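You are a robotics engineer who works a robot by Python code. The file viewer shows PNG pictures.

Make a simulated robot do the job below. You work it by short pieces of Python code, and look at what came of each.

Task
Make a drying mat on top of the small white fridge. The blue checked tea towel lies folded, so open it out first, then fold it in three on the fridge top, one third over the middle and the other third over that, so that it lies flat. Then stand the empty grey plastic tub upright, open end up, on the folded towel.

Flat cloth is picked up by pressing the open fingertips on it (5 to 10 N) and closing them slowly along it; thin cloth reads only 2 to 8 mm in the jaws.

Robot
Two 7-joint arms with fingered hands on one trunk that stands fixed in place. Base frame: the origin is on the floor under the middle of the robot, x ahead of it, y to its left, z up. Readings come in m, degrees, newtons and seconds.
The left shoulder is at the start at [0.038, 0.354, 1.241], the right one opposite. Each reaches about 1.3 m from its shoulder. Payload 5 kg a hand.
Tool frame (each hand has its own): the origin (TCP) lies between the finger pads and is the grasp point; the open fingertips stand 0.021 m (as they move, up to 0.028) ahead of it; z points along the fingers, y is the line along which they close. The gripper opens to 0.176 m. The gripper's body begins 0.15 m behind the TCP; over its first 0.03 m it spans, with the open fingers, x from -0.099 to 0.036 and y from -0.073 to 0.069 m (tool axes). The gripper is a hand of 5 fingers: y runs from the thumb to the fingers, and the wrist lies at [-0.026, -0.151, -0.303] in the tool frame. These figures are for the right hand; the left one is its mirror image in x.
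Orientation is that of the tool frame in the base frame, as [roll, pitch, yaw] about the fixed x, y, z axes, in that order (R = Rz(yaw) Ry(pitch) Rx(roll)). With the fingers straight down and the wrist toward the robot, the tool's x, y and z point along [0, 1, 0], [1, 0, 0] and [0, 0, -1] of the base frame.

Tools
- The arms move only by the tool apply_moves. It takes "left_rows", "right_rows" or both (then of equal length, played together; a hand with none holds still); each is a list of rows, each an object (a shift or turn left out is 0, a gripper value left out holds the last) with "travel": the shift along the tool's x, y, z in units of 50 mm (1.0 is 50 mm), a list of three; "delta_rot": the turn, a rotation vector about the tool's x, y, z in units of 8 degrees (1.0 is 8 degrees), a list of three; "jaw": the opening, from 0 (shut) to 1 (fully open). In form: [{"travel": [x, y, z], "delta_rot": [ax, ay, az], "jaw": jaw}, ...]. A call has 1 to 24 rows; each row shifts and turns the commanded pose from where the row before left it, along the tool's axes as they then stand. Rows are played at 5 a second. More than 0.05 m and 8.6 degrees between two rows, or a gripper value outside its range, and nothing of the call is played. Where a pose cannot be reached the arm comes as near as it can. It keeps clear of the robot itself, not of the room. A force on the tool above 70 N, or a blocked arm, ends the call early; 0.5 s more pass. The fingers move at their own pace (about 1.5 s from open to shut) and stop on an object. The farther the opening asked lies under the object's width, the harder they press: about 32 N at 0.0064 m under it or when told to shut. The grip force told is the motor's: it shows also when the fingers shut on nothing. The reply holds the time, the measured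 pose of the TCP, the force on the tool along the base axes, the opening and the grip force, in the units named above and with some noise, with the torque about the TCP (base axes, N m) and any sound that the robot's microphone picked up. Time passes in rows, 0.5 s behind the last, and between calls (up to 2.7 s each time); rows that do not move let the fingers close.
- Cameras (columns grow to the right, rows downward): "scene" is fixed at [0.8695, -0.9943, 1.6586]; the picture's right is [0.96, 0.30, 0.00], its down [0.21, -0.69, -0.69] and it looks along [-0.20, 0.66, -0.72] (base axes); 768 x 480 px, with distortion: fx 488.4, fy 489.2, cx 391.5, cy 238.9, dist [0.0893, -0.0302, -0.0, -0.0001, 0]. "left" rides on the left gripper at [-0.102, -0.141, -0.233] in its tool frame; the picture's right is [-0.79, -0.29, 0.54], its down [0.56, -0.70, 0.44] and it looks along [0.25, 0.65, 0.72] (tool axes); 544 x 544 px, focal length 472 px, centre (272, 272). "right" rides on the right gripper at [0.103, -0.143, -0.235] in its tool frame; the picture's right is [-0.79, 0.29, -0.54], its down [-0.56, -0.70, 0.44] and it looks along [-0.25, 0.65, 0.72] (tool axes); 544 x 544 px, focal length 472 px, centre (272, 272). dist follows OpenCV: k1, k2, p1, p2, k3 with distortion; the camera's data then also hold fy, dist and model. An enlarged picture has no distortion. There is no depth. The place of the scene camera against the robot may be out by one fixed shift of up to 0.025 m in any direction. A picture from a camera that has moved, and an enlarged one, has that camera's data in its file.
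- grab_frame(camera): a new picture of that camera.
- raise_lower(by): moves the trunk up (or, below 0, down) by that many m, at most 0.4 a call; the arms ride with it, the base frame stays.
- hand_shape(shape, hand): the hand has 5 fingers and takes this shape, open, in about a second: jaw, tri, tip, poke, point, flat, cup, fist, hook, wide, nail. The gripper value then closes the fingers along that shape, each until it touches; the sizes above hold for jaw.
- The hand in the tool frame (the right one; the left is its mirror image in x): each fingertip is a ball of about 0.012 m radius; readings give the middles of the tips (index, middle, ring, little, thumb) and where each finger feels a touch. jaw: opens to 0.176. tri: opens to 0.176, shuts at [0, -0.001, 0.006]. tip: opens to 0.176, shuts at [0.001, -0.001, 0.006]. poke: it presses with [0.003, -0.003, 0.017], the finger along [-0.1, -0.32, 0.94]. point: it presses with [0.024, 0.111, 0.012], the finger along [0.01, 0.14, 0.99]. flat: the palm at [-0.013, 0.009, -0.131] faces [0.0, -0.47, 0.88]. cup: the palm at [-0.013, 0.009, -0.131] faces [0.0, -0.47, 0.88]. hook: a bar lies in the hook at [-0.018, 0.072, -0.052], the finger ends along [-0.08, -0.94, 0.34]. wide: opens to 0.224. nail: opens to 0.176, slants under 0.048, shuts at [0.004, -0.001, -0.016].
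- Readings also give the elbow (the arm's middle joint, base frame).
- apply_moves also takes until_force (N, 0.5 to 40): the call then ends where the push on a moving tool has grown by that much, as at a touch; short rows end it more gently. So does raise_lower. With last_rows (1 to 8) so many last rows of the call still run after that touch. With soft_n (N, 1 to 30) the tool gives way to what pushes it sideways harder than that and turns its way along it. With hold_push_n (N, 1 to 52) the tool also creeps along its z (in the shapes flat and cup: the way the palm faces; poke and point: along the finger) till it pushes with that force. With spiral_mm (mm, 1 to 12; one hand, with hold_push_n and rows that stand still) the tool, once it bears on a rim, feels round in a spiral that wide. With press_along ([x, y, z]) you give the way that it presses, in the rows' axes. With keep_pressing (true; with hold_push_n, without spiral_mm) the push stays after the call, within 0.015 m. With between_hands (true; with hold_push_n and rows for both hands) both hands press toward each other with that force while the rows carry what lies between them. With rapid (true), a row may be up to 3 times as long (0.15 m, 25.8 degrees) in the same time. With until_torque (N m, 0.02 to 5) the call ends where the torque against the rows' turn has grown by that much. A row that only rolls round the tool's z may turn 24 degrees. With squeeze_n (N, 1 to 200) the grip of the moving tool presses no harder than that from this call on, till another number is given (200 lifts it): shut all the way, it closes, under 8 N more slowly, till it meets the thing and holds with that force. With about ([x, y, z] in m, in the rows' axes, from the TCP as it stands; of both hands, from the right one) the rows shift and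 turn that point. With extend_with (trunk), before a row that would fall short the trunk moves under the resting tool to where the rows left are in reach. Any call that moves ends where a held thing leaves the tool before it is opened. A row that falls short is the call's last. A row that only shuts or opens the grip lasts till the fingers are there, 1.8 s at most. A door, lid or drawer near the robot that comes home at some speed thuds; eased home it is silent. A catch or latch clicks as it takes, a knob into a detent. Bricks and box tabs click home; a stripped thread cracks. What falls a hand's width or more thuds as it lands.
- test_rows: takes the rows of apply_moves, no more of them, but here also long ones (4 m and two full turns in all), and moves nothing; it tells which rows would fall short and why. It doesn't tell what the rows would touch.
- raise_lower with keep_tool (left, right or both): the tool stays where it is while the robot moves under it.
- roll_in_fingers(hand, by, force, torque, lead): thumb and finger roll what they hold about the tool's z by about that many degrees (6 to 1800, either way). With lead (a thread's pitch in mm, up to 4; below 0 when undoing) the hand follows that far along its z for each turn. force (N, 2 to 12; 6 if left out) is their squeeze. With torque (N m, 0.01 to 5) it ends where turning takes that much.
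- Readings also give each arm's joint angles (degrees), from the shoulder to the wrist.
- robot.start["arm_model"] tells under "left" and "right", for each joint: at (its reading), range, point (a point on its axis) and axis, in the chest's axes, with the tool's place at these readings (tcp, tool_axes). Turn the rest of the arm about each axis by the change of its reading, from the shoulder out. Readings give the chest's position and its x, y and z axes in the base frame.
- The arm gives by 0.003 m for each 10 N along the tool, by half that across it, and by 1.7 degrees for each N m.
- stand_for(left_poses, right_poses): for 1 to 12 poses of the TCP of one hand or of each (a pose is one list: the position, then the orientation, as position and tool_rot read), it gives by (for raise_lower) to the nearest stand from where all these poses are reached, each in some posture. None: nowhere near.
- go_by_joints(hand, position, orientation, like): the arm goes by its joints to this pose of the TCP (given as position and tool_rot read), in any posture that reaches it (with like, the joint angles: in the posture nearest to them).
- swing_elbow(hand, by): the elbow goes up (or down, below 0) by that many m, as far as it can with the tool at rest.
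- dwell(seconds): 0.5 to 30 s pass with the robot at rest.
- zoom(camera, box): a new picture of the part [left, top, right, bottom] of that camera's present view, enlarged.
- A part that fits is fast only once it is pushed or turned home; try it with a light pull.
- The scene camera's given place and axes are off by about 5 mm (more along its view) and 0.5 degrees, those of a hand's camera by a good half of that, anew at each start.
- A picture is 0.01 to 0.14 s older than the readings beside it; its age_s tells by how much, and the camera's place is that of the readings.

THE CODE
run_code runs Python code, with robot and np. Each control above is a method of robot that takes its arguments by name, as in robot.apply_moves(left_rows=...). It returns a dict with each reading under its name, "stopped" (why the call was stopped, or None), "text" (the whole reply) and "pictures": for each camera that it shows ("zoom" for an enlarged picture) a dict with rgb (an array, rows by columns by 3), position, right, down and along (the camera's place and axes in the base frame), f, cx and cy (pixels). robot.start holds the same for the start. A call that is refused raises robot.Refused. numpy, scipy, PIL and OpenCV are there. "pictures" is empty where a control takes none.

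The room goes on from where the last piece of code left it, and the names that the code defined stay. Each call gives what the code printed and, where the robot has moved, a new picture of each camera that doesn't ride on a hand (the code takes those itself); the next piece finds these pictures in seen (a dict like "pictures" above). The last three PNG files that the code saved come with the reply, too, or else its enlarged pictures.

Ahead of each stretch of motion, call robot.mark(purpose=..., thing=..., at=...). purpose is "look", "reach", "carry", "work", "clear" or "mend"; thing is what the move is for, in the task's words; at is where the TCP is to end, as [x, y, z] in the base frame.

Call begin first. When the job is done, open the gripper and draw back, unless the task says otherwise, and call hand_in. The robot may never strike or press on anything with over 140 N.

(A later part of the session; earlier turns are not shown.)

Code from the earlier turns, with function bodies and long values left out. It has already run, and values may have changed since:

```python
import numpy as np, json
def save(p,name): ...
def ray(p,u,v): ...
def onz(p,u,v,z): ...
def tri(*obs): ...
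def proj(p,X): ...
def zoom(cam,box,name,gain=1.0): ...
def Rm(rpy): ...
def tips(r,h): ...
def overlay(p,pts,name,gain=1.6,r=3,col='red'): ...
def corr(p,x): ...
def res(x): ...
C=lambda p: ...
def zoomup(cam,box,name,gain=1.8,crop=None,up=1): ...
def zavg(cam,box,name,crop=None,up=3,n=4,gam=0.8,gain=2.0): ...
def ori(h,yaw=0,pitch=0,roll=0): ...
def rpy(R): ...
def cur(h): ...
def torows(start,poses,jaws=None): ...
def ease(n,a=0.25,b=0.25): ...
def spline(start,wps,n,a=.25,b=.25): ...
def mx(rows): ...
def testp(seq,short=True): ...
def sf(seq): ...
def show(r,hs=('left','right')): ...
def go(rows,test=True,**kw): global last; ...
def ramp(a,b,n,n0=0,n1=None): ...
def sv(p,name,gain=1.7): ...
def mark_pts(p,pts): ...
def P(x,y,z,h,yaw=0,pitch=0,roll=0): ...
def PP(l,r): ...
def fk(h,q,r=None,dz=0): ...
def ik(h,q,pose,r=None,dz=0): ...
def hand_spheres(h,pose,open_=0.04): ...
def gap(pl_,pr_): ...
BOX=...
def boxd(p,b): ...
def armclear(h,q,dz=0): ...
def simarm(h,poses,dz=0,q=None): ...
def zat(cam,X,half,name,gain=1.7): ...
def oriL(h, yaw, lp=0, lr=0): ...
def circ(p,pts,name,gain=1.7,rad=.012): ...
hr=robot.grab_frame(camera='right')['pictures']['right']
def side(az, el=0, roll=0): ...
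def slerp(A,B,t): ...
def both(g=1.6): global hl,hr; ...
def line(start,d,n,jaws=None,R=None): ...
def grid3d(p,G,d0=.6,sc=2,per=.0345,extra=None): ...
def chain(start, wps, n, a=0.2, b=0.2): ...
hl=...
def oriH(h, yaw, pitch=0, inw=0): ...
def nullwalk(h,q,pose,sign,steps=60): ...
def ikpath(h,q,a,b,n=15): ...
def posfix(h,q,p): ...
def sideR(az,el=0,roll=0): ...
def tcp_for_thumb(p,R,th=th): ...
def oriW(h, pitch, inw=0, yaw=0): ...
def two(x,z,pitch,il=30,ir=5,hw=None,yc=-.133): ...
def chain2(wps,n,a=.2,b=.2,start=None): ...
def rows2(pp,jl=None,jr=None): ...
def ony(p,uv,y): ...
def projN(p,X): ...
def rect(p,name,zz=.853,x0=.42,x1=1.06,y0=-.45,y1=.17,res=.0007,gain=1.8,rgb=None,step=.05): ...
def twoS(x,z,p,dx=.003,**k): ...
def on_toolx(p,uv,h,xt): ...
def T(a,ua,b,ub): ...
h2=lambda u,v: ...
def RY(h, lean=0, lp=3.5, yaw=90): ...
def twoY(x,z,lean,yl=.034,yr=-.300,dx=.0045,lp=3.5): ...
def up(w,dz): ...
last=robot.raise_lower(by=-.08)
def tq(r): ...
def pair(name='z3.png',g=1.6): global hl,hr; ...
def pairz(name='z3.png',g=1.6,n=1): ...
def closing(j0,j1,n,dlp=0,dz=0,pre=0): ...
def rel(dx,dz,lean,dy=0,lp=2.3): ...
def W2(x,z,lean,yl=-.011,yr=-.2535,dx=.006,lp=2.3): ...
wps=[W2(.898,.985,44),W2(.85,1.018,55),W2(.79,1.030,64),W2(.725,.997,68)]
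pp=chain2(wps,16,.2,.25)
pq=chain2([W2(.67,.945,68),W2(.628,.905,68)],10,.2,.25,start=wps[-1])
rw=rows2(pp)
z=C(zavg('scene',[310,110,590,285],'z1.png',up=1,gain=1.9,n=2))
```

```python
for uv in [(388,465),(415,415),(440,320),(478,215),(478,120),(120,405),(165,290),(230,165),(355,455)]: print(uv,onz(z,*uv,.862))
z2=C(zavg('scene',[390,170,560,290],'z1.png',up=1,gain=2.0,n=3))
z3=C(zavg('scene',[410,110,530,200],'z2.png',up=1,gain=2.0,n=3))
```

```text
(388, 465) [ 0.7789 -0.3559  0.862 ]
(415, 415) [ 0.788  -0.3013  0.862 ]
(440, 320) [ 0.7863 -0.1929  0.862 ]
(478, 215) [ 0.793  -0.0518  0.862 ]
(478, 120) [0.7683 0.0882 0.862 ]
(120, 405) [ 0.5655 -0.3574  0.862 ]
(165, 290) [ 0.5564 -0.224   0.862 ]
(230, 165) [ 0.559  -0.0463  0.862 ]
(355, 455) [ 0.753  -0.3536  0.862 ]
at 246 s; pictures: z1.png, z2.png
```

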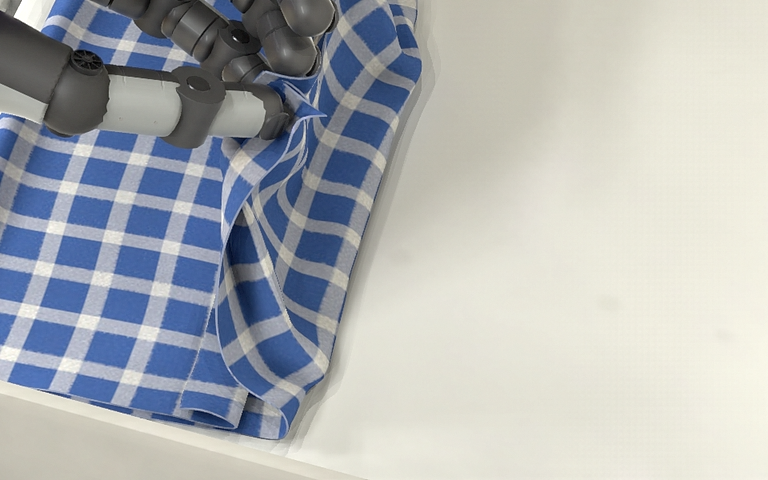

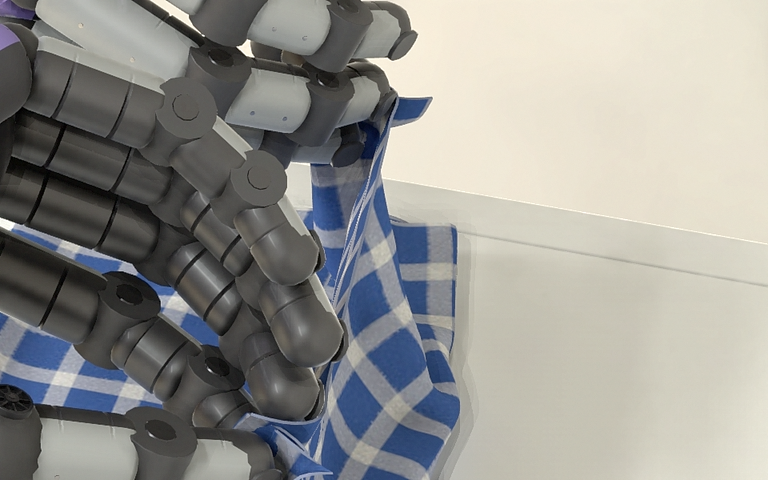

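```python
print(BOX)
def hc(h,pose,box='counter'):
    c,r=hand_spheres(h,pose,0.01);d=[boxd(a,BOX[box])-b for a,b in zip(c,r)];i=int(np.argmin(d));return i,round(d[i],3),np.round(c[i],3)
for lean in(68,60,52):
    for (x,z_,yr) in[(.67,.945,-.2535),(.645,.92,-.2535),(.618,.897,-.2535),(.612,.897,-.29),(.605,.897,-.325)]:
        w=W2(x,z_,lean,yr=yr);print(lean,x,z_,yr,hc('right',w['right']),hc('right',w['right'],'tub')[:2])
```

```text
{'tub': ([0.55, -0.75, 0.9], [0.87, -0.53, 1.08]), 'counter': ([0.425, -1.5, 0], [1.05, -0.45, 0.912]), 'wall': ([1.045, -2, 0], [2, 2, 3]), 'carton': ([0.78, -0.86, 0.9], [0.88, -0.76, 1.17])}
68 0.67 0.945 -0.2535 (0, np.float64(0.005), array([ 0.411, -0.419,  0.936])) (3, np.float64(0.11))
68 0.645 0.92 -0.2535 (0, np.float64(0.014), array([ 0.386, -0.419,  0.911])) (3, np.float64(0.13))
68 0.618 0.897 -0.2535 (0, np.float64(0.037), array([ 0.359, -0.419,  0.888])) (4, np.float64(0.15))
68 0.612 0.897 -0.29 (1, np.float64(0.033), array([ 0.374, -0.435,  0.92 ])) (4, np.float64(0.127))
68 0.605 0.897 -0.325 (10, np.float64(0.024), array([ 0.53 , -0.389,  0.93 ])) (10, np.float64(0.103))
60 0.67 0.945 -0.2535 (0, np.float64(0.033), array([ 0.412, -0.419,  0.973])) (3, np.float64(0.098))
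60 0.645 0.92 -0.2535 (0, np.float64(0.025), array([ 0.387, -0.419,  0.948])) (3, np.float64(0.113))
60 0.618 0.897 -0.2535 (0, np.float64(0.037), array([ 0.36 , -0.419,  0.925])) (3, np.float64(0.134))
60 0.612 0.897 -0.29 (0, np.float64(0.036), array([ 0.354, -0.456,  0.925])) (4, np.float64(0.115))
60 0.605 0.897 -0.325 (10, np.float64(0.028), array([ 0.535, -0.389,  0.941])) (4, np.float64(0.097))
52 0.67 0.945 -0.2535 (0, np.float64(0.066), array([ 0.418, -0.419,  1.009])) (3, np.float64(0.091))
52 0.645 0.92 -0.2535 (0, np.float64(0.049), array([ 0.393, -0.419,  0.984])) (3, np.float64(0.098))
52 0.618 0.897 -0.2535 (0, np.float64(0.046), array([ 0.366, -0.419,  0.961])) (3, np.float64(0.114))
52 0.612 0.897 -0.29 (0, np.float64(0.045), array([ 0.36 , -0.456,  0.961])) (3, np.float64(0.1))
52 0.605 0.897 -0.325 (10, np.float64(0.033), array([ 0.542, -0.389,  0.951])) (4, np.float64(0.081))
at 246 s; pictures: none, as the robot has not moved
```

```python
wps=[W2(.672,.947,61),W2(.630,.906,63)]
pp=chain2(wps,10,.25,.35)
for h in pp: simarm(h,pp[h],0)
robot.mark(purpose='work',thing='blue checked tea towel',at=[.624,-.011,.906])
go(rows2(pp));show(last);print(armclear('right',last['right_joint angles'],0))
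z=C(zavg('scene',[310,115,530,290],'z1.png',up=1,gain=2.0,n=3))
z2=C(zavg('scene',[360,185,500,275],'z2.png',up=1,gain=2.0,n=3))
pair()
```

```text
left q [  8.  24. -53. 115.  -4. -34. -45.] err 0.0 elbow [0.1124 0.5316 1.0183] {'tub': 0.443, 'counter': 0.368, 'wall': 0.296, 'carton': 0.676}
right q [ -14.   28.  -12.  119.   58.  -34. -109.] err 0.0 elbow [-0.0478 -0.5794  1.0366] {'tub': 0.079, 'counter': 0.02, 'wall': 0.281, 'carton': 0.394}
t 248.0 stopped None
left [0.6256, -0.0093, 0.9038] [177.8, -62.7, 0.1] F [-0.6, -1.0, -0.7] w 0.013 gf 14.0 elb [0.1009, 0.53, 1.0167]
right [0.6345, -0.2548, 0.9068] [178.1, 63.0, -179.7] F [-0.3, 0.9, -1.5] w 0.017 gf 14.0 elb [-0.0605, -0.5782, 1.0397]
{'tub': np.float64(0.144), 'counter': np.float64(0.038), 'wall': np.float64(0.382), 'carton': np.float64(0.461)}
at 248 s; pictures: scene, z1.png, z2.png, z3.png
```

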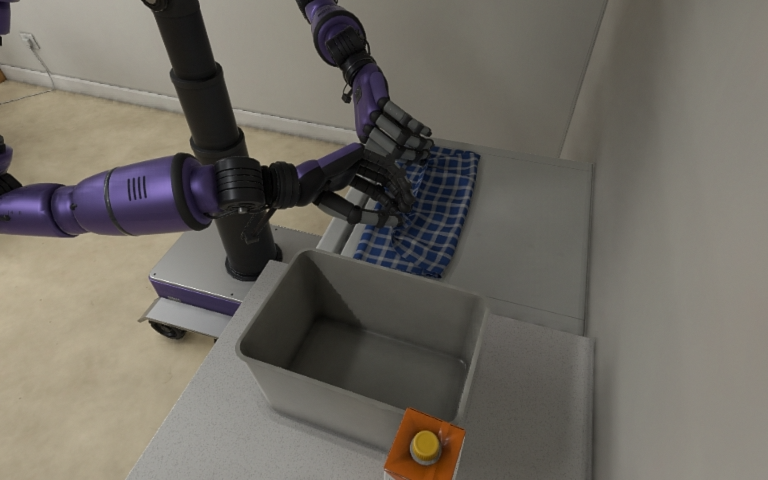

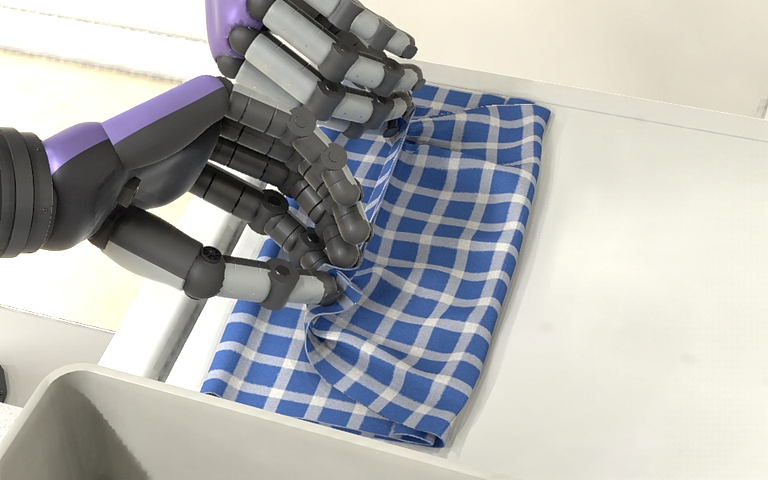

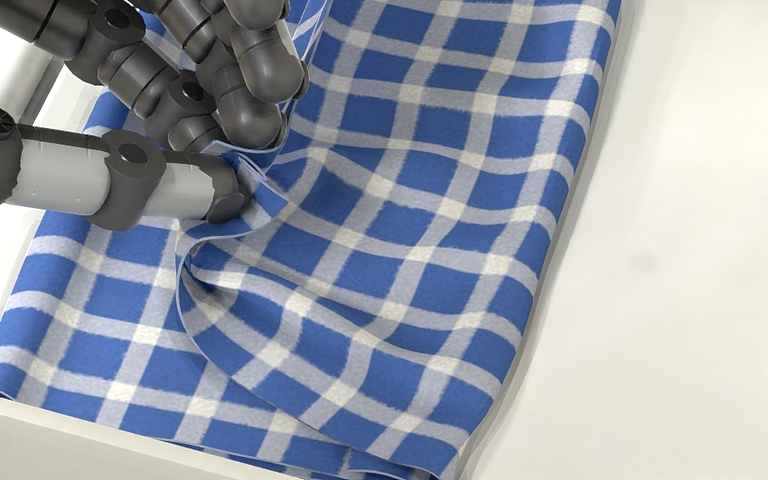

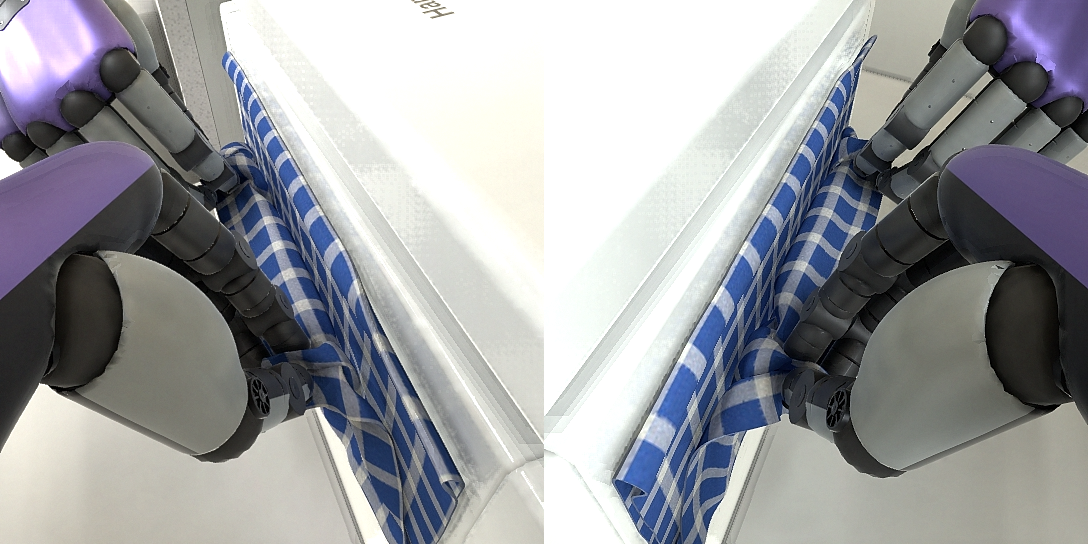

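```python
pp=chain2([W2(.614,.895,68)],4,.3,.4)
go(rows2(pp));show(last)
p,R=cur('right')
ps=chain((p,R),[(np.array([.618,-.308,.895]),RY('right',68,2.3))],12,.15,.2)
rr=[{'travel':[0,0,0],'jaw':0}]+torows((p,R),ps,[0]*12)
robot.mark(purpose='work',thing='blue checked tea towel',at=[.618,-.308,.895])
go({'right':rr},squeeze_n=2,until_force=9);show(last);print(last['right_fingertips'])
z=C(zavg('scene',[310,115,530,290],'z1.png',up=1,gain=2.0,n=2))
z2=C(zavg('scene',[350,190,490,280],'z2.png',up=1,gain=2.0,n=2))
pair()
```

```text
t 249.3 stopped None
left [0.6077, -0.012, 0.8952] [178.1, -68.4, -0.5] F [-0.5, -0.9, 0.1] w 0.0131 gf 14.4 elb [0.0565, 0.5222, 1.0077]
right [0.62, -0.2525, 0.8946] [178.0, 67.9, -179.7] F [0.2, 0.4, 0.6] w 0.0124 gf 13.8 elb [-0.0825, -0.5982, 1.0531]
t 251.0 stopped stopped in row 6 (right hand): the held thing left the tool; the commanded pose is now the measured one
left [0.6077, -0.0103, 0.8964] [178.1, -68.4, -0.5] F [-0.2, 0.8, -0.8] w 0.013 gf 13.5 elb [0.0552, 0.5254, 1.0111]
right [0.6191, -0.2652, 0.8963] [178.0, 67.8, -179.7] F [-0.3, -0.1, 0.7] w 0.0008 gf 0.1 elb [-0.084, -0.6095, 1.0613]
[[0.0114, 0.0133, 0.0073], [-0.0186, 0.0115, 0.0067], [-0.0492, 0.0064, 0.0016], [-0.0738, 0.0132, -0.0224], [0.0005, -0.0119, 0.0049]]
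at 253 s; pictures: scene, z1.png, z2.png, z3.png
```

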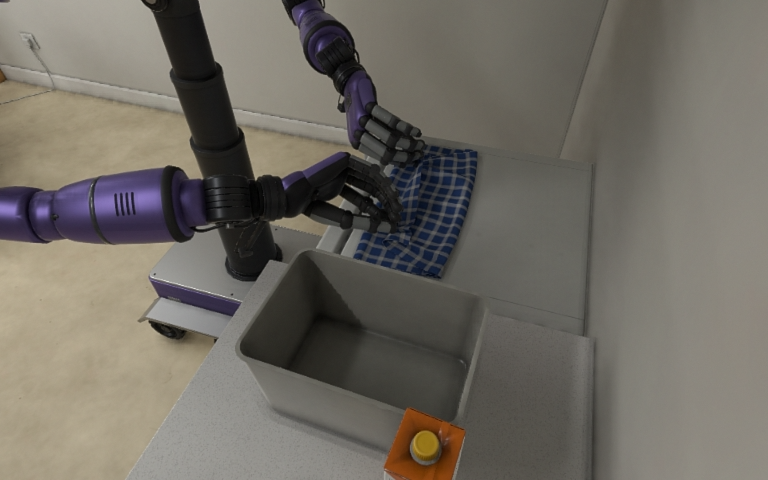

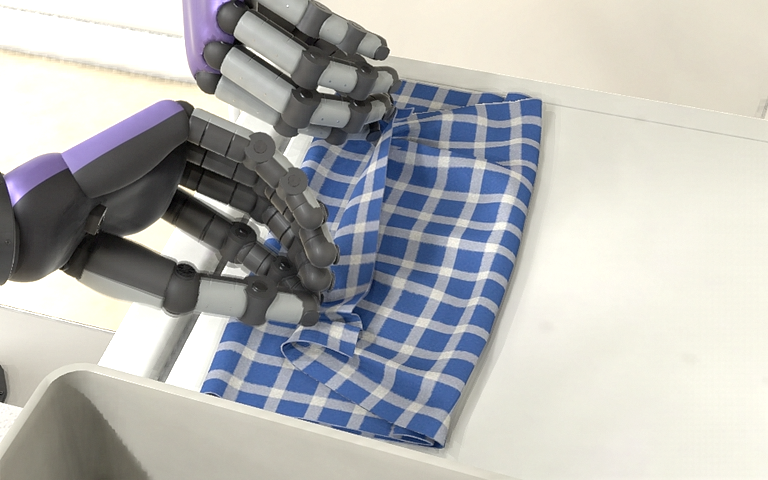

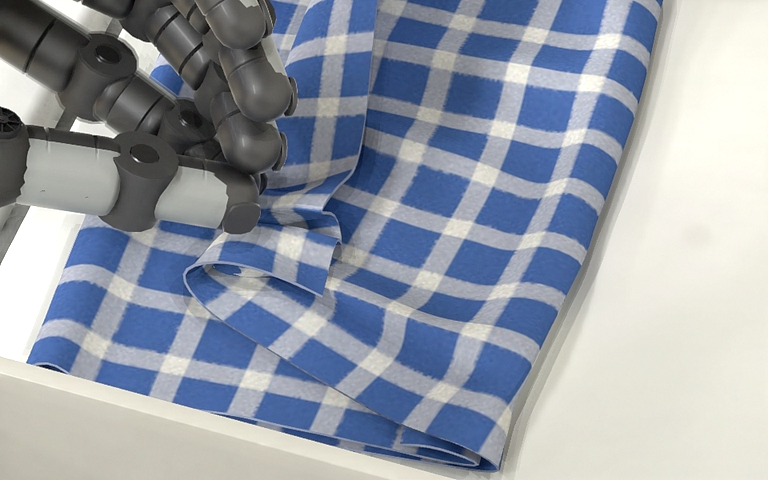

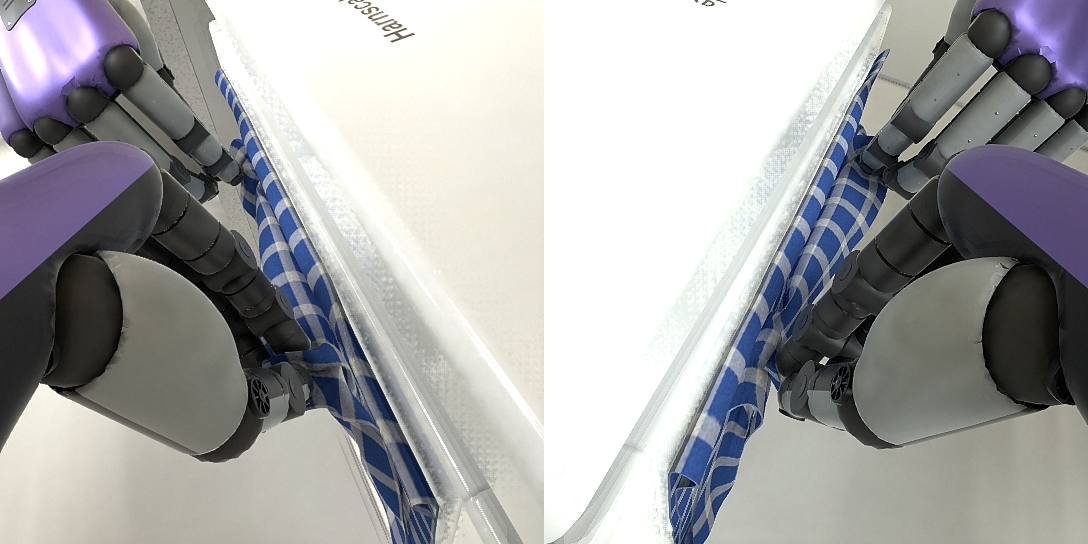

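```python
zs=C(zavg('scene',[372,218,436,258],'z1.png',up=1,gain=2.0,n=4))
zr=zavg('right',[110,330,290,510],'z2.png',up=2,gain=1.6,n=3)
zl=zavg('left',[190,100,310,220],'z3.png',up=1,gain=1.6,n=3)
print(zr['position'],zl['position'])
```

```text
[ 0.3694 -0.418   0.8869] [0.3603 0.1398 0.8863]
at 260 s; pictures: z1.png, z2.png, z3.png
```

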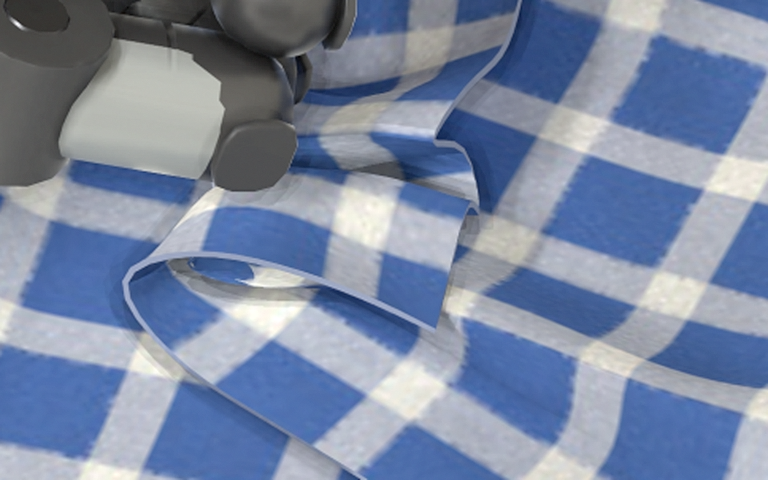

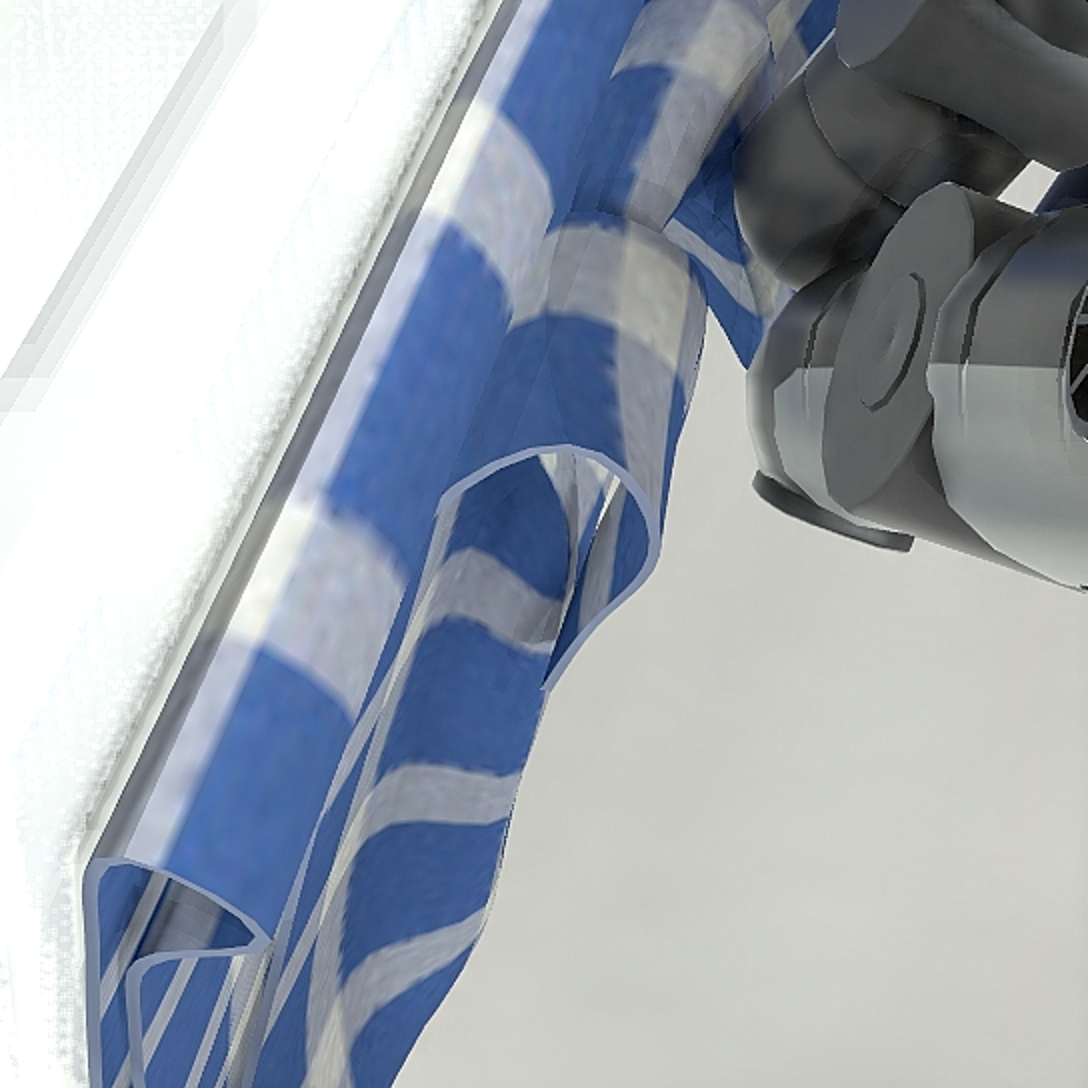

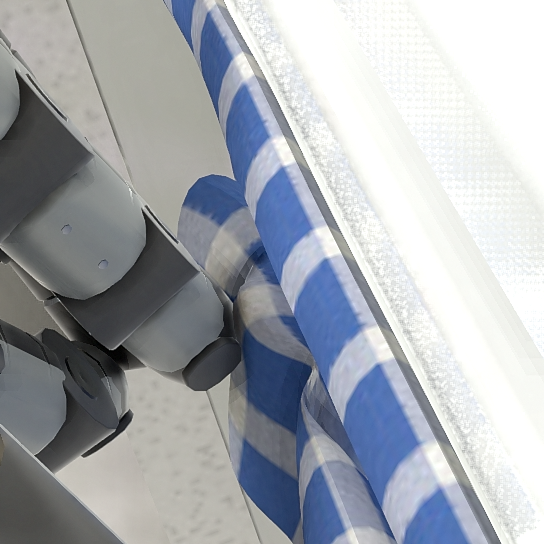

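```python
def curve3(pa,ca,pb,cb,n=400):
    # match a polyline seen in two pictures by the least ray miss
    cb=np.array(cb,float);s=np.r_[0,np.cumsum(np.linalg.norm(np.diff(cb,axis=0),axis=1))];t=np.linspace(0,s[-1],n)
    B=np.c_[np.interp(t,s,cb[:,0]),np.interp(t,s,cb[:,1])]
    for a in ca:
        r=[T(pa,a,pb,b) for b in B];e=np.array([x[1] for x in r]);i=int(np.argmin(e));print(a,r[i][0],e[i],np.round(B[i]))
print('corner',T(zs,(434,330),zr,(544/2,688/2)))
print('loop nose',T(zs,(126,283),zr,(447/2,495/2)))
cb=np.array([(544,688),(590,625),(645,575),(657,535),(640,490),(605,458),(565,447),(510,460),(447,495),(425,590),(380,700),(340,790),(300,900),(265,1050)])/2
curve3(zs,[(434,330),(380,300),(320,278),(260,260),(200,254),(160,258),(135,270),(126,290),(150,335),(200,375),(280,425),(360,475)],zr,cb)
for uv in[(95,865),(265,940),(180,880),(135,965)]:
    print(uv,ony(zr,(uv[0]/2,uv[1]/2),-.357))
for uv in[(476,210),(437,138),(465,150),(500,55),(520,5)]: print(uv,onz(zs,*uv,.872),onz(zs,*uv,.88))
print(np.round(tips(last,'right'),3),np.round(tips(last,'left'),3))
```

```text
corner (array([ 0.6721, -0.2993,  0.8736]), np.float64(0.0004))
loop nose (array([ 0.6149, -0.3042,  0.8654]), np.float64(0.0116))
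(434, 330) [ 0.672  -0.2992  0.8736] 0.0001 [273. 343.]
(380, 300) [ 0.6611 -0.2967  0.8758] 0.0 [293. 315.]
(320, 278) [ 0.6497 -0.2968  0.8783] 0.0 [311. 298.]
(260, 260) [ 0.6362 -0.2901  0.8722] 0.0 [302. 229.]
(200, 254) [ 0.6269 -0.2971  0.8778] 0.0002 [322. 250.]
(160, 258) [ 0.6203 -0.3004  0.8782] 0.0001 [323. 252.]
(135, 270) [ 0.6153 -0.3001  0.8733] 0.0 [302. 229.]
(126, 290) [ 0.6139 -0.3016  0.869 ] 0.0 [278. 225.]
(150, 335) [ 0.6195 -0.3051  0.8623] 0.0 [233. 242.]
(200, 375) [ 0.6312 -0.3114  0.8616] 0.0 [211. 298.]
(280, 425) [ 0.6484 -0.3178  0.8602] 0.0 [185. 362.]
(360, 475) [ 0.6654 -0.324   0.8589] 0.0 [160. 421.]
(95, 865) [ 0.5824 -0.357   0.8529]
(265, 940) [ 0.5847 -0.357   0.8657]
(180, 880) [ 0.5788 -0.357   0.8592]
(135, 965) [ 0.6015 -0.357   0.8559]
(476, 210) [ 0.6706 -0.2662  0.872 ] [ 0.6726 -0.2737  0.88  ]
(437, 138) [ 0.6585 -0.2501  0.872 ] [ 0.6606 -0.2578  0.88  ]
(465, 150) [ 0.6644 -0.2517  0.872 ] [ 0.6665 -0.2594  0.88  ]
(500, 55) [ 0.6639 -0.2253  0.872 ] [ 0.6659 -0.2332  0.88  ]
(520, 5) [ 0.6638 -0.211   0.872 ] [ 0.6659 -0.2191  0.88  ]
[[ 0.621 -0.252  0.883]
 [ 0.632 -0.253  0.911]
 [ 0.639 -0.259  0.941]
 [ 0.626 -0.253  0.973]
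 [ 0.624 -0.277  0.894]] [[ 0.609 -0.027  0.885]
 [ 0.62  -0.027  0.912]
 [ 0.624 -0.025  0.941]
 [ 0.615 -0.027  0.974]
 [ 0.61   0.     0.895]]
at 260 s; pictures: none, as the robot has not moved
```

```python
zs=C(zavg('scene',[370,140,514,230],'z1.png',up=1,gain=2.0,n=3))
zl=zavg('left',[170,130,420,380],'z2.png',up=2,gain=1.6,n=2)
zr=zavg('right',[200,100,400,300],'z3.png',up=2,gain=1.6,n=2)
```

```text
at 265 s; pictures: z1.png, z2.png, z3.png
```

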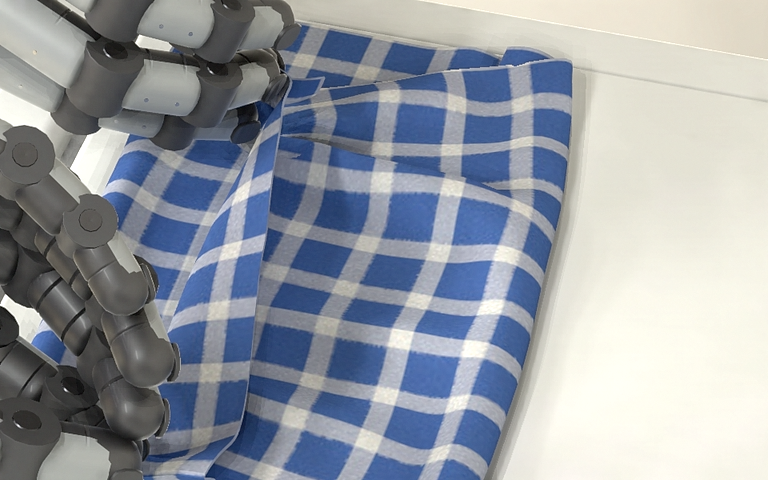

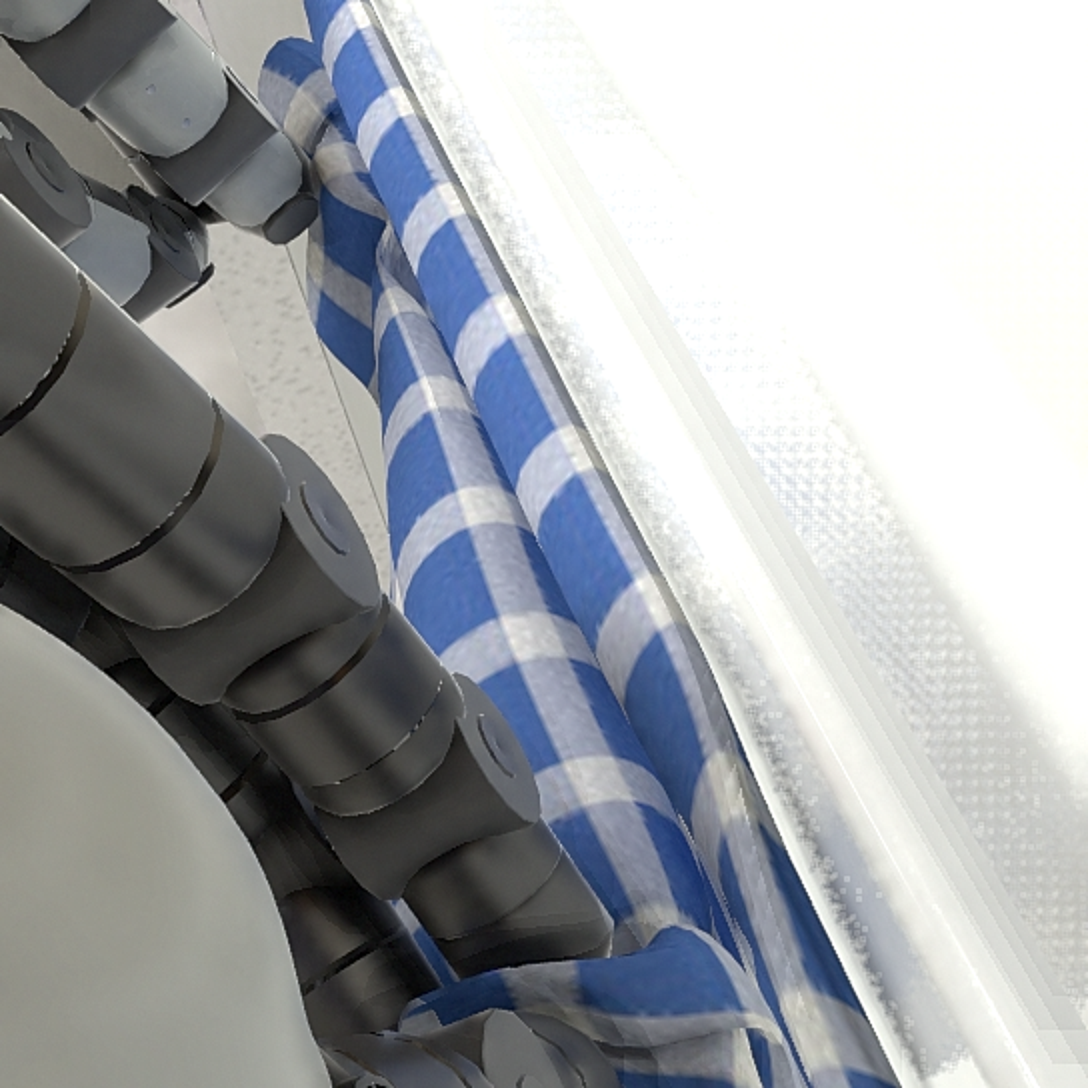

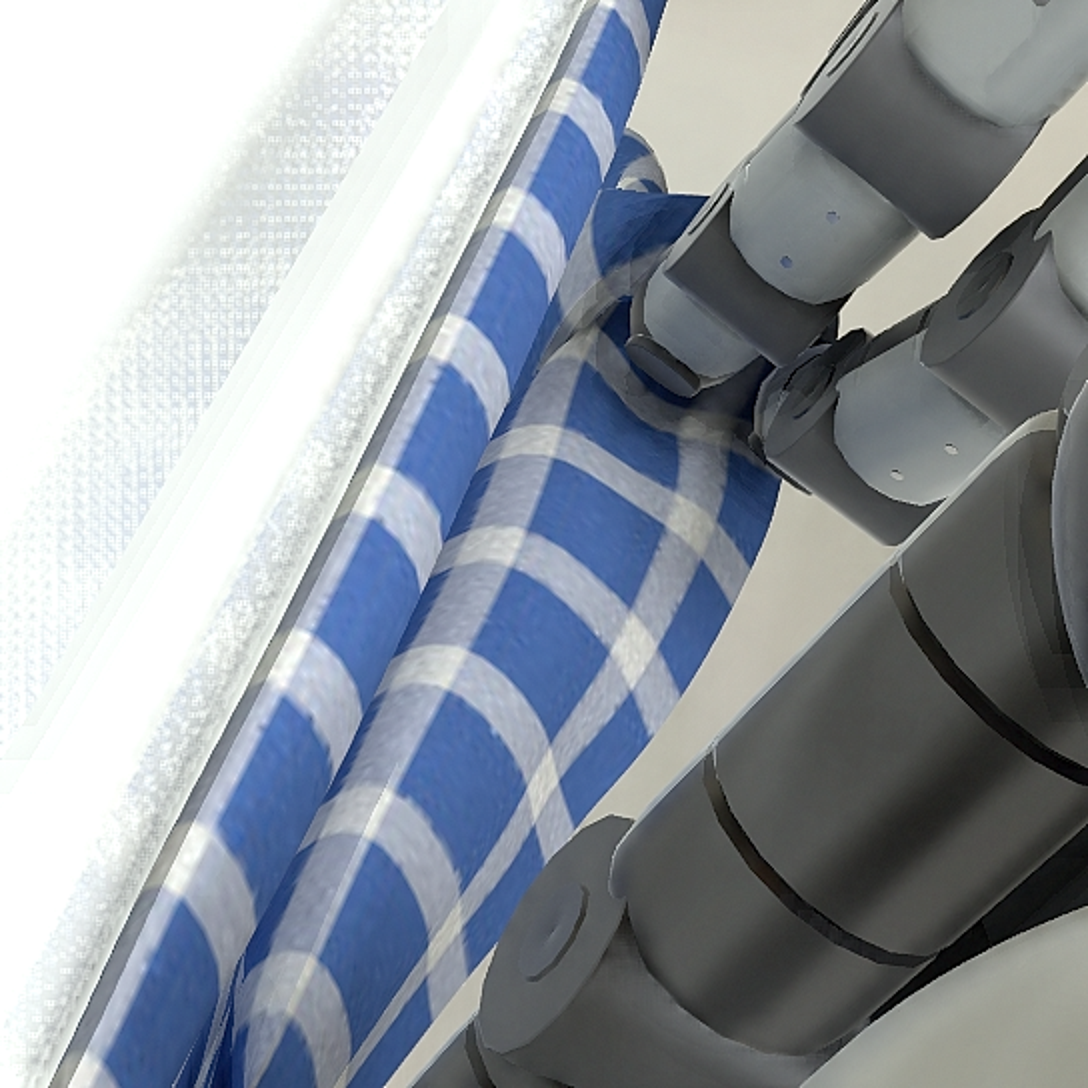

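```python
cb=np.array([(780,480),(765,540),(745,590),(715,650),(680,700),(655,740),(610,795),(575,830),(545,865),(500,930),(470,975),(430,1030),(400,1080)])/2
curve3(zs,[(283,100),(278,150),(270,200),(262,255),(256,310),(251,365),(245,410)],zr,cb)
# stripe crossings on the raised edge
for a,b in[((263,160),(690,520)),((245,195),(635,650)),((230,250),(545,790)),((217,308),(455,925))]: print(T(zs,a,zr,(b[0]/2,b[1]/2)))
for uv in[(322,78),(320,95),(572,62),(500,65),(400,78),(540,215),(400,160),(290,135)]: print(uv,onz(zs,*uv,.865))
```

```text
(283, 100) [ 0.6357 -0.0429  0.913 ] 0.0 [387. 254.]
(278, 150) [ 0.6424 -0.0769  0.9109] 0.0001 [358. 324.]
(270, 200) [ 0.6464 -0.1048  0.9046] 0.0001 [320. 379.]
(262, 255) [ 0.6504 -0.1322  0.8955] 0.0001 [271. 434.]
(256, 310) [ 0.6556 -0.161   0.8889] 0.0 [224. 502.]
(251, 365) [ 0.6576 -0.1816  0.8821] 0.011 [200. 540.]
(245, 410) [ 0.6553 -0.1922  0.876 ] 0.029 [200. 540.]
(array([ 0.631 , -0.0648,  0.8973]), np.float64(0.0066))
(array([ 0.6326, -0.0963,  0.8977]), np.float64(0.0001))
(array([ 0.6355, -0.1303,  0.8922]), np.float64(0.0018))
(array([ 0.6382, -0.1616,  0.8859]), np.float64(0.0003))
(322, 78) [0.6349 0.0422 0.865 ]
(320, 95) [0.6374 0.0284 0.865 ]
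(572, 62) [0.7513 0.0903 0.865 ]
(500, 65) [0.7174 0.0778 0.865 ]
(400, 78) [0.672  0.0532 0.865 ]
(540, 215) [ 0.7589 -0.0322  0.865 ]
(400, 160) [ 0.6868 -0.0105  0.865 ]
(290, 135) [ 0.6313 -0.0067  0.865 ]
at 265 s; pictures: none, as the robot has not moved
```

```python
L=cur('left')
for yaw in(0,15,30):
  for pit in(0,10):
    for y in(-.15,-.175):
        po=(np.array([.64,y,.887]),oriH('right',yaw,pit,0))
        a,ra=hand_spheres('left',L,.01);b,rb=hand_spheres('right',po,.05)
        D=np.linalg.norm(a[:,None]-b[None],axis=2)-ra[:,None]-rb[None];i,j=np.unravel_index(D.argmin(),D.shape)
        end=(np.array([.612,-.325,.895]),po[1])
        print(yaw,pit,y,round(D.min(),3),i,j,'end:',hc('right',end)[:2],hc('right',end,'tub')[:2])
```

```text
0 0 -0.15 0.033 9 10 end: (12, np.float64(0.04)) (7, np.float64(0.1))
0 0 -0.175 0.057 9 10 end: (12, np.float64(0.04)) (7, np.float64(0.1))
0 10 -0.15 0.031 9 10 end: (12, np.float64(0.04)) (7, np.float64(0.1))
0 10 -0.175 0.054 7 0 end: (12, np.float64(0.04)) (7, np.float64(0.1))
15 0 -0.15 0.048 9 10 end: (12, np.float64(0.044)) (7, np.float64(0.102))
15 0 -0.175 0.072 9 10 end: (12, np.float64(0.044)) (7, np.float64(0.102))
15 10 -0.15 0.05 9 10 end: (12, np.float64(0.043)) (5, np.float64(0.096))
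15 10 -0.175 0.075 9 6 end: (12, np.float64(0.043)) (5, np.float64(0.096))
30 0 -0.15 0.061 12 8 end: (12, np.float64(0.052)) (4, np.float64(0.083))
30 0 -0.175 0.081 9 6 end: (12, np.float64(0.052)) (4, np.float64(0.083))
30 10 -0.15 0.059 9 6 end: (12, np.float64(0.05)) (4, np.float64(0.068))
30 10 -0.175 0.081 9 6 end: (12, np.float64(0.05)) (4, np.float64(0.068))
at 265 s; pictures: none, as the robot has not moved
```

```python
RS=oriH('right',12,8,0)
st=cur('right')
wp=[(np.array([.612,-.258,.925]),slerp(st[1],RS,.15)),(np.array([.63,-.215,.95]),slerp(st[1],RS,.6)),(np.array([.642,-.165,.935]),RS)]
ps=chain(st,wp,18,.15,.2)
rr=torows(st,ps);print(mx(rr),min(gap(cur('left'),p) for p in ps));simarm('right',ps,0)
robot.mark(purpose='mend',thing='blue checked tea towel',at=[.642,-.165,.935])
go({'right':rr})
last=robot.hand_shape(shape='tri',hand='right');show(last);print(last['right_fingertips']);print(np.round(tips(last,'right'),3))
pair()
```

```text
(np.float64(0.26), np.float64(0.82)) 0.06358098255773095
right q [ -1. -22.  -3. 123.  -9. -78. -20.] err 0.0001 elbow [ 0.0485 -0.1658  1.0138] {'tub': 0.146, 'counter': 0.042, 'wall': 0.322, 'carton': 0.456}
t 270.4 stopped None
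left [0.608, -0.0112, 0.8964] [178.1, -68.4, -0.5] F [0.6, 0.3, 0.0] w 0.013 gf 14.1 elb [0.0552, 0.5254, 1.0111]
right [0.6419, -0.1638, 0.9345] [171.7, -0.3, 102.4] F [-0.4, -0.2, 0.3] w 0.1674 gf 0.1 elb [0.0663, -0.353, 0.9832]
[[0.0152, 0.0965, 0.0069], [-0.0153, 0.0972, 0.0077], [-0.0428, -0.014, -0.0884], [-0.0633, -0.0149, -0.1019], [0.0001, -0.0976, 0.005]]
[[ 0.733 -0.128  0.942]
 [ 0.74  -0.158  0.941]
 [ 0.625 -0.212  1.02 ]
 [ 0.627 -0.232  1.033]
 [ 0.548 -0.184  0.915]]
at 271 s; pictures: scene, z3.png
```

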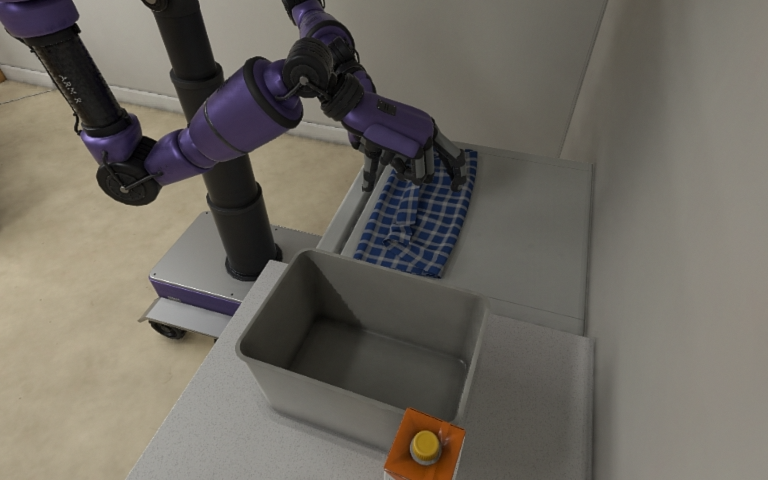

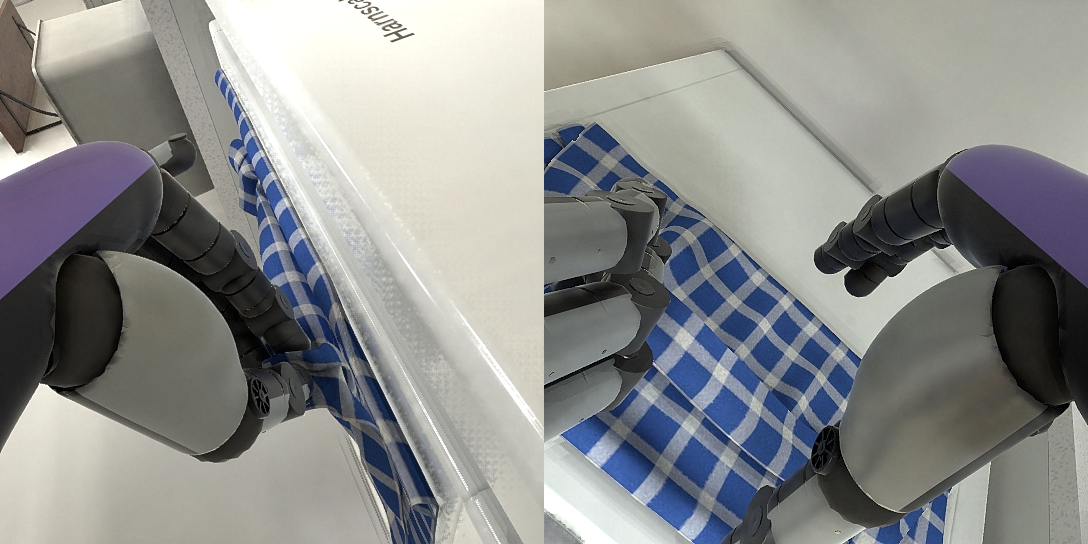

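```python
RI=oriH('right',10,3,0)
st=cur('right')
ps=chain(st,[(np.array([.642,-.163,.925]),slerp(st[1],RI,.5)),(np.array([.639,-.162,.887]),RI)],8,.3,.3)
j=ramp(1,.42,8,0,6)
ps2=chain(ps[-1],[(np.array([.613,-.166,.888]),RI)],6,.2,.2)
j2=ramp(.42,.13,6)
robot.mark(purpose='mend',thing='blue checked tea towel',at=[.613,-.166,.888])
go({'right':torows(st,ps+ps2,j+j2)},squeeze_n=14);show(last);print(np.round(tips(last,'right'),3))
z=C(zavg('scene',[330,150,510,280],'z1.png',up=1,gain=2.0,n=2))
pair()
```

```text
t 273.9 stopped None
left [0.608, -0.0113, 0.8964] [178.1, -68.4, -0.5] F [-0.2, -0.5, -0.7] w 0.013 gf 14.0 elb [0.0552, 0.5254, 1.0111]
right [0.6135, -0.1684, 0.8891] [177.0, 0.0, 99.9] F [0.3, -0.2, -0.4] w 0.0283 gf 4.0 elb [0.0874, -0.4487, 0.9903]
[[ 0.636 -0.15   0.884]
 [ 0.641 -0.179  0.885]
 [ 0.604 -0.214  0.985]
 [ 0.605 -0.235  0.996]
 [ 0.586 -0.172  0.882]]
at 275 s; pictures: scene, z1.png, z3.png
```

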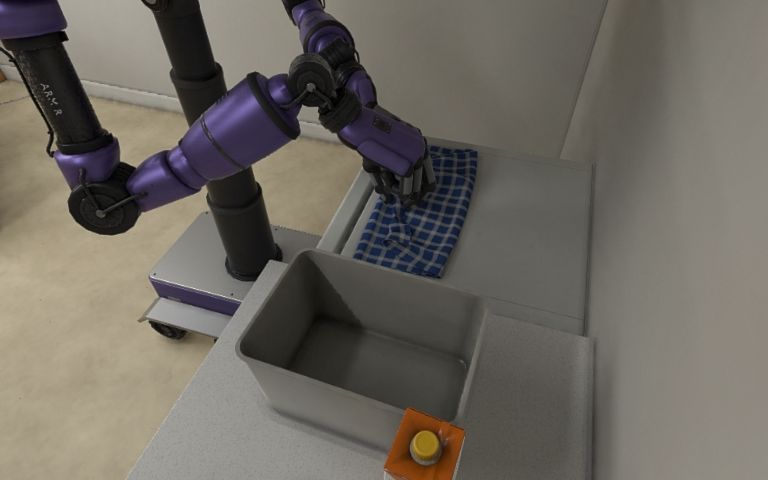

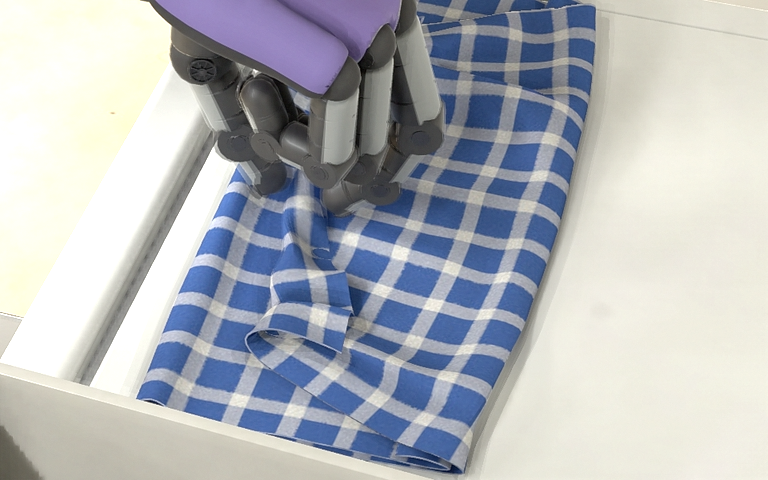

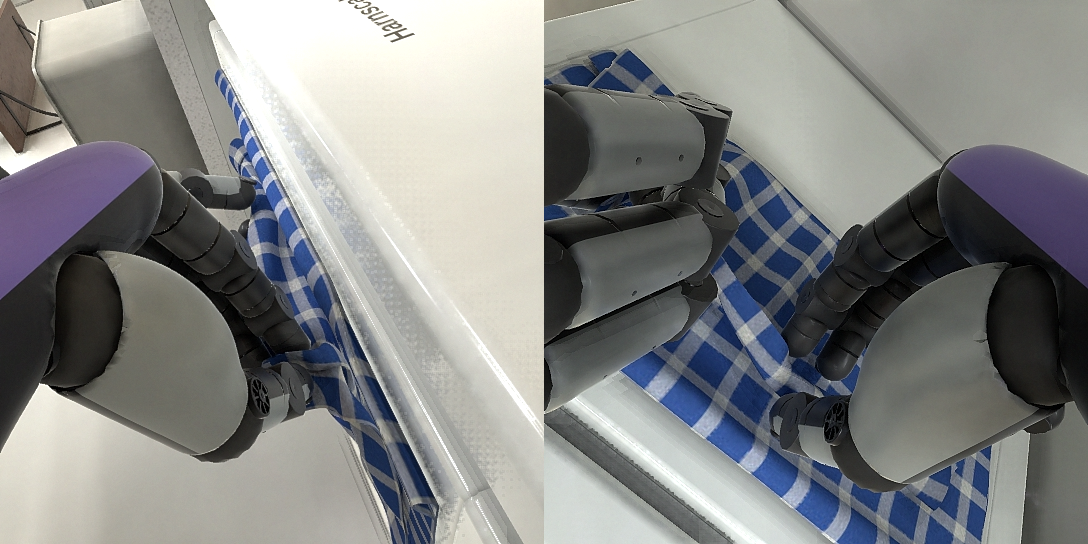

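```python
zs=C(zavg('scene',[375,180,447,225],'z1.png',up=1,gain=2.2,n=3))
zr=zavg('right',[160,270,340,450],'z2.png',up=2,gain=1.7,n=2)
zl=zavg('left',[180,150,320,290],'z3.png',up=1,gain=1.7,n=2)
```

```text
at 275 s; pictures: z1.png, z2.png, z3.png
```

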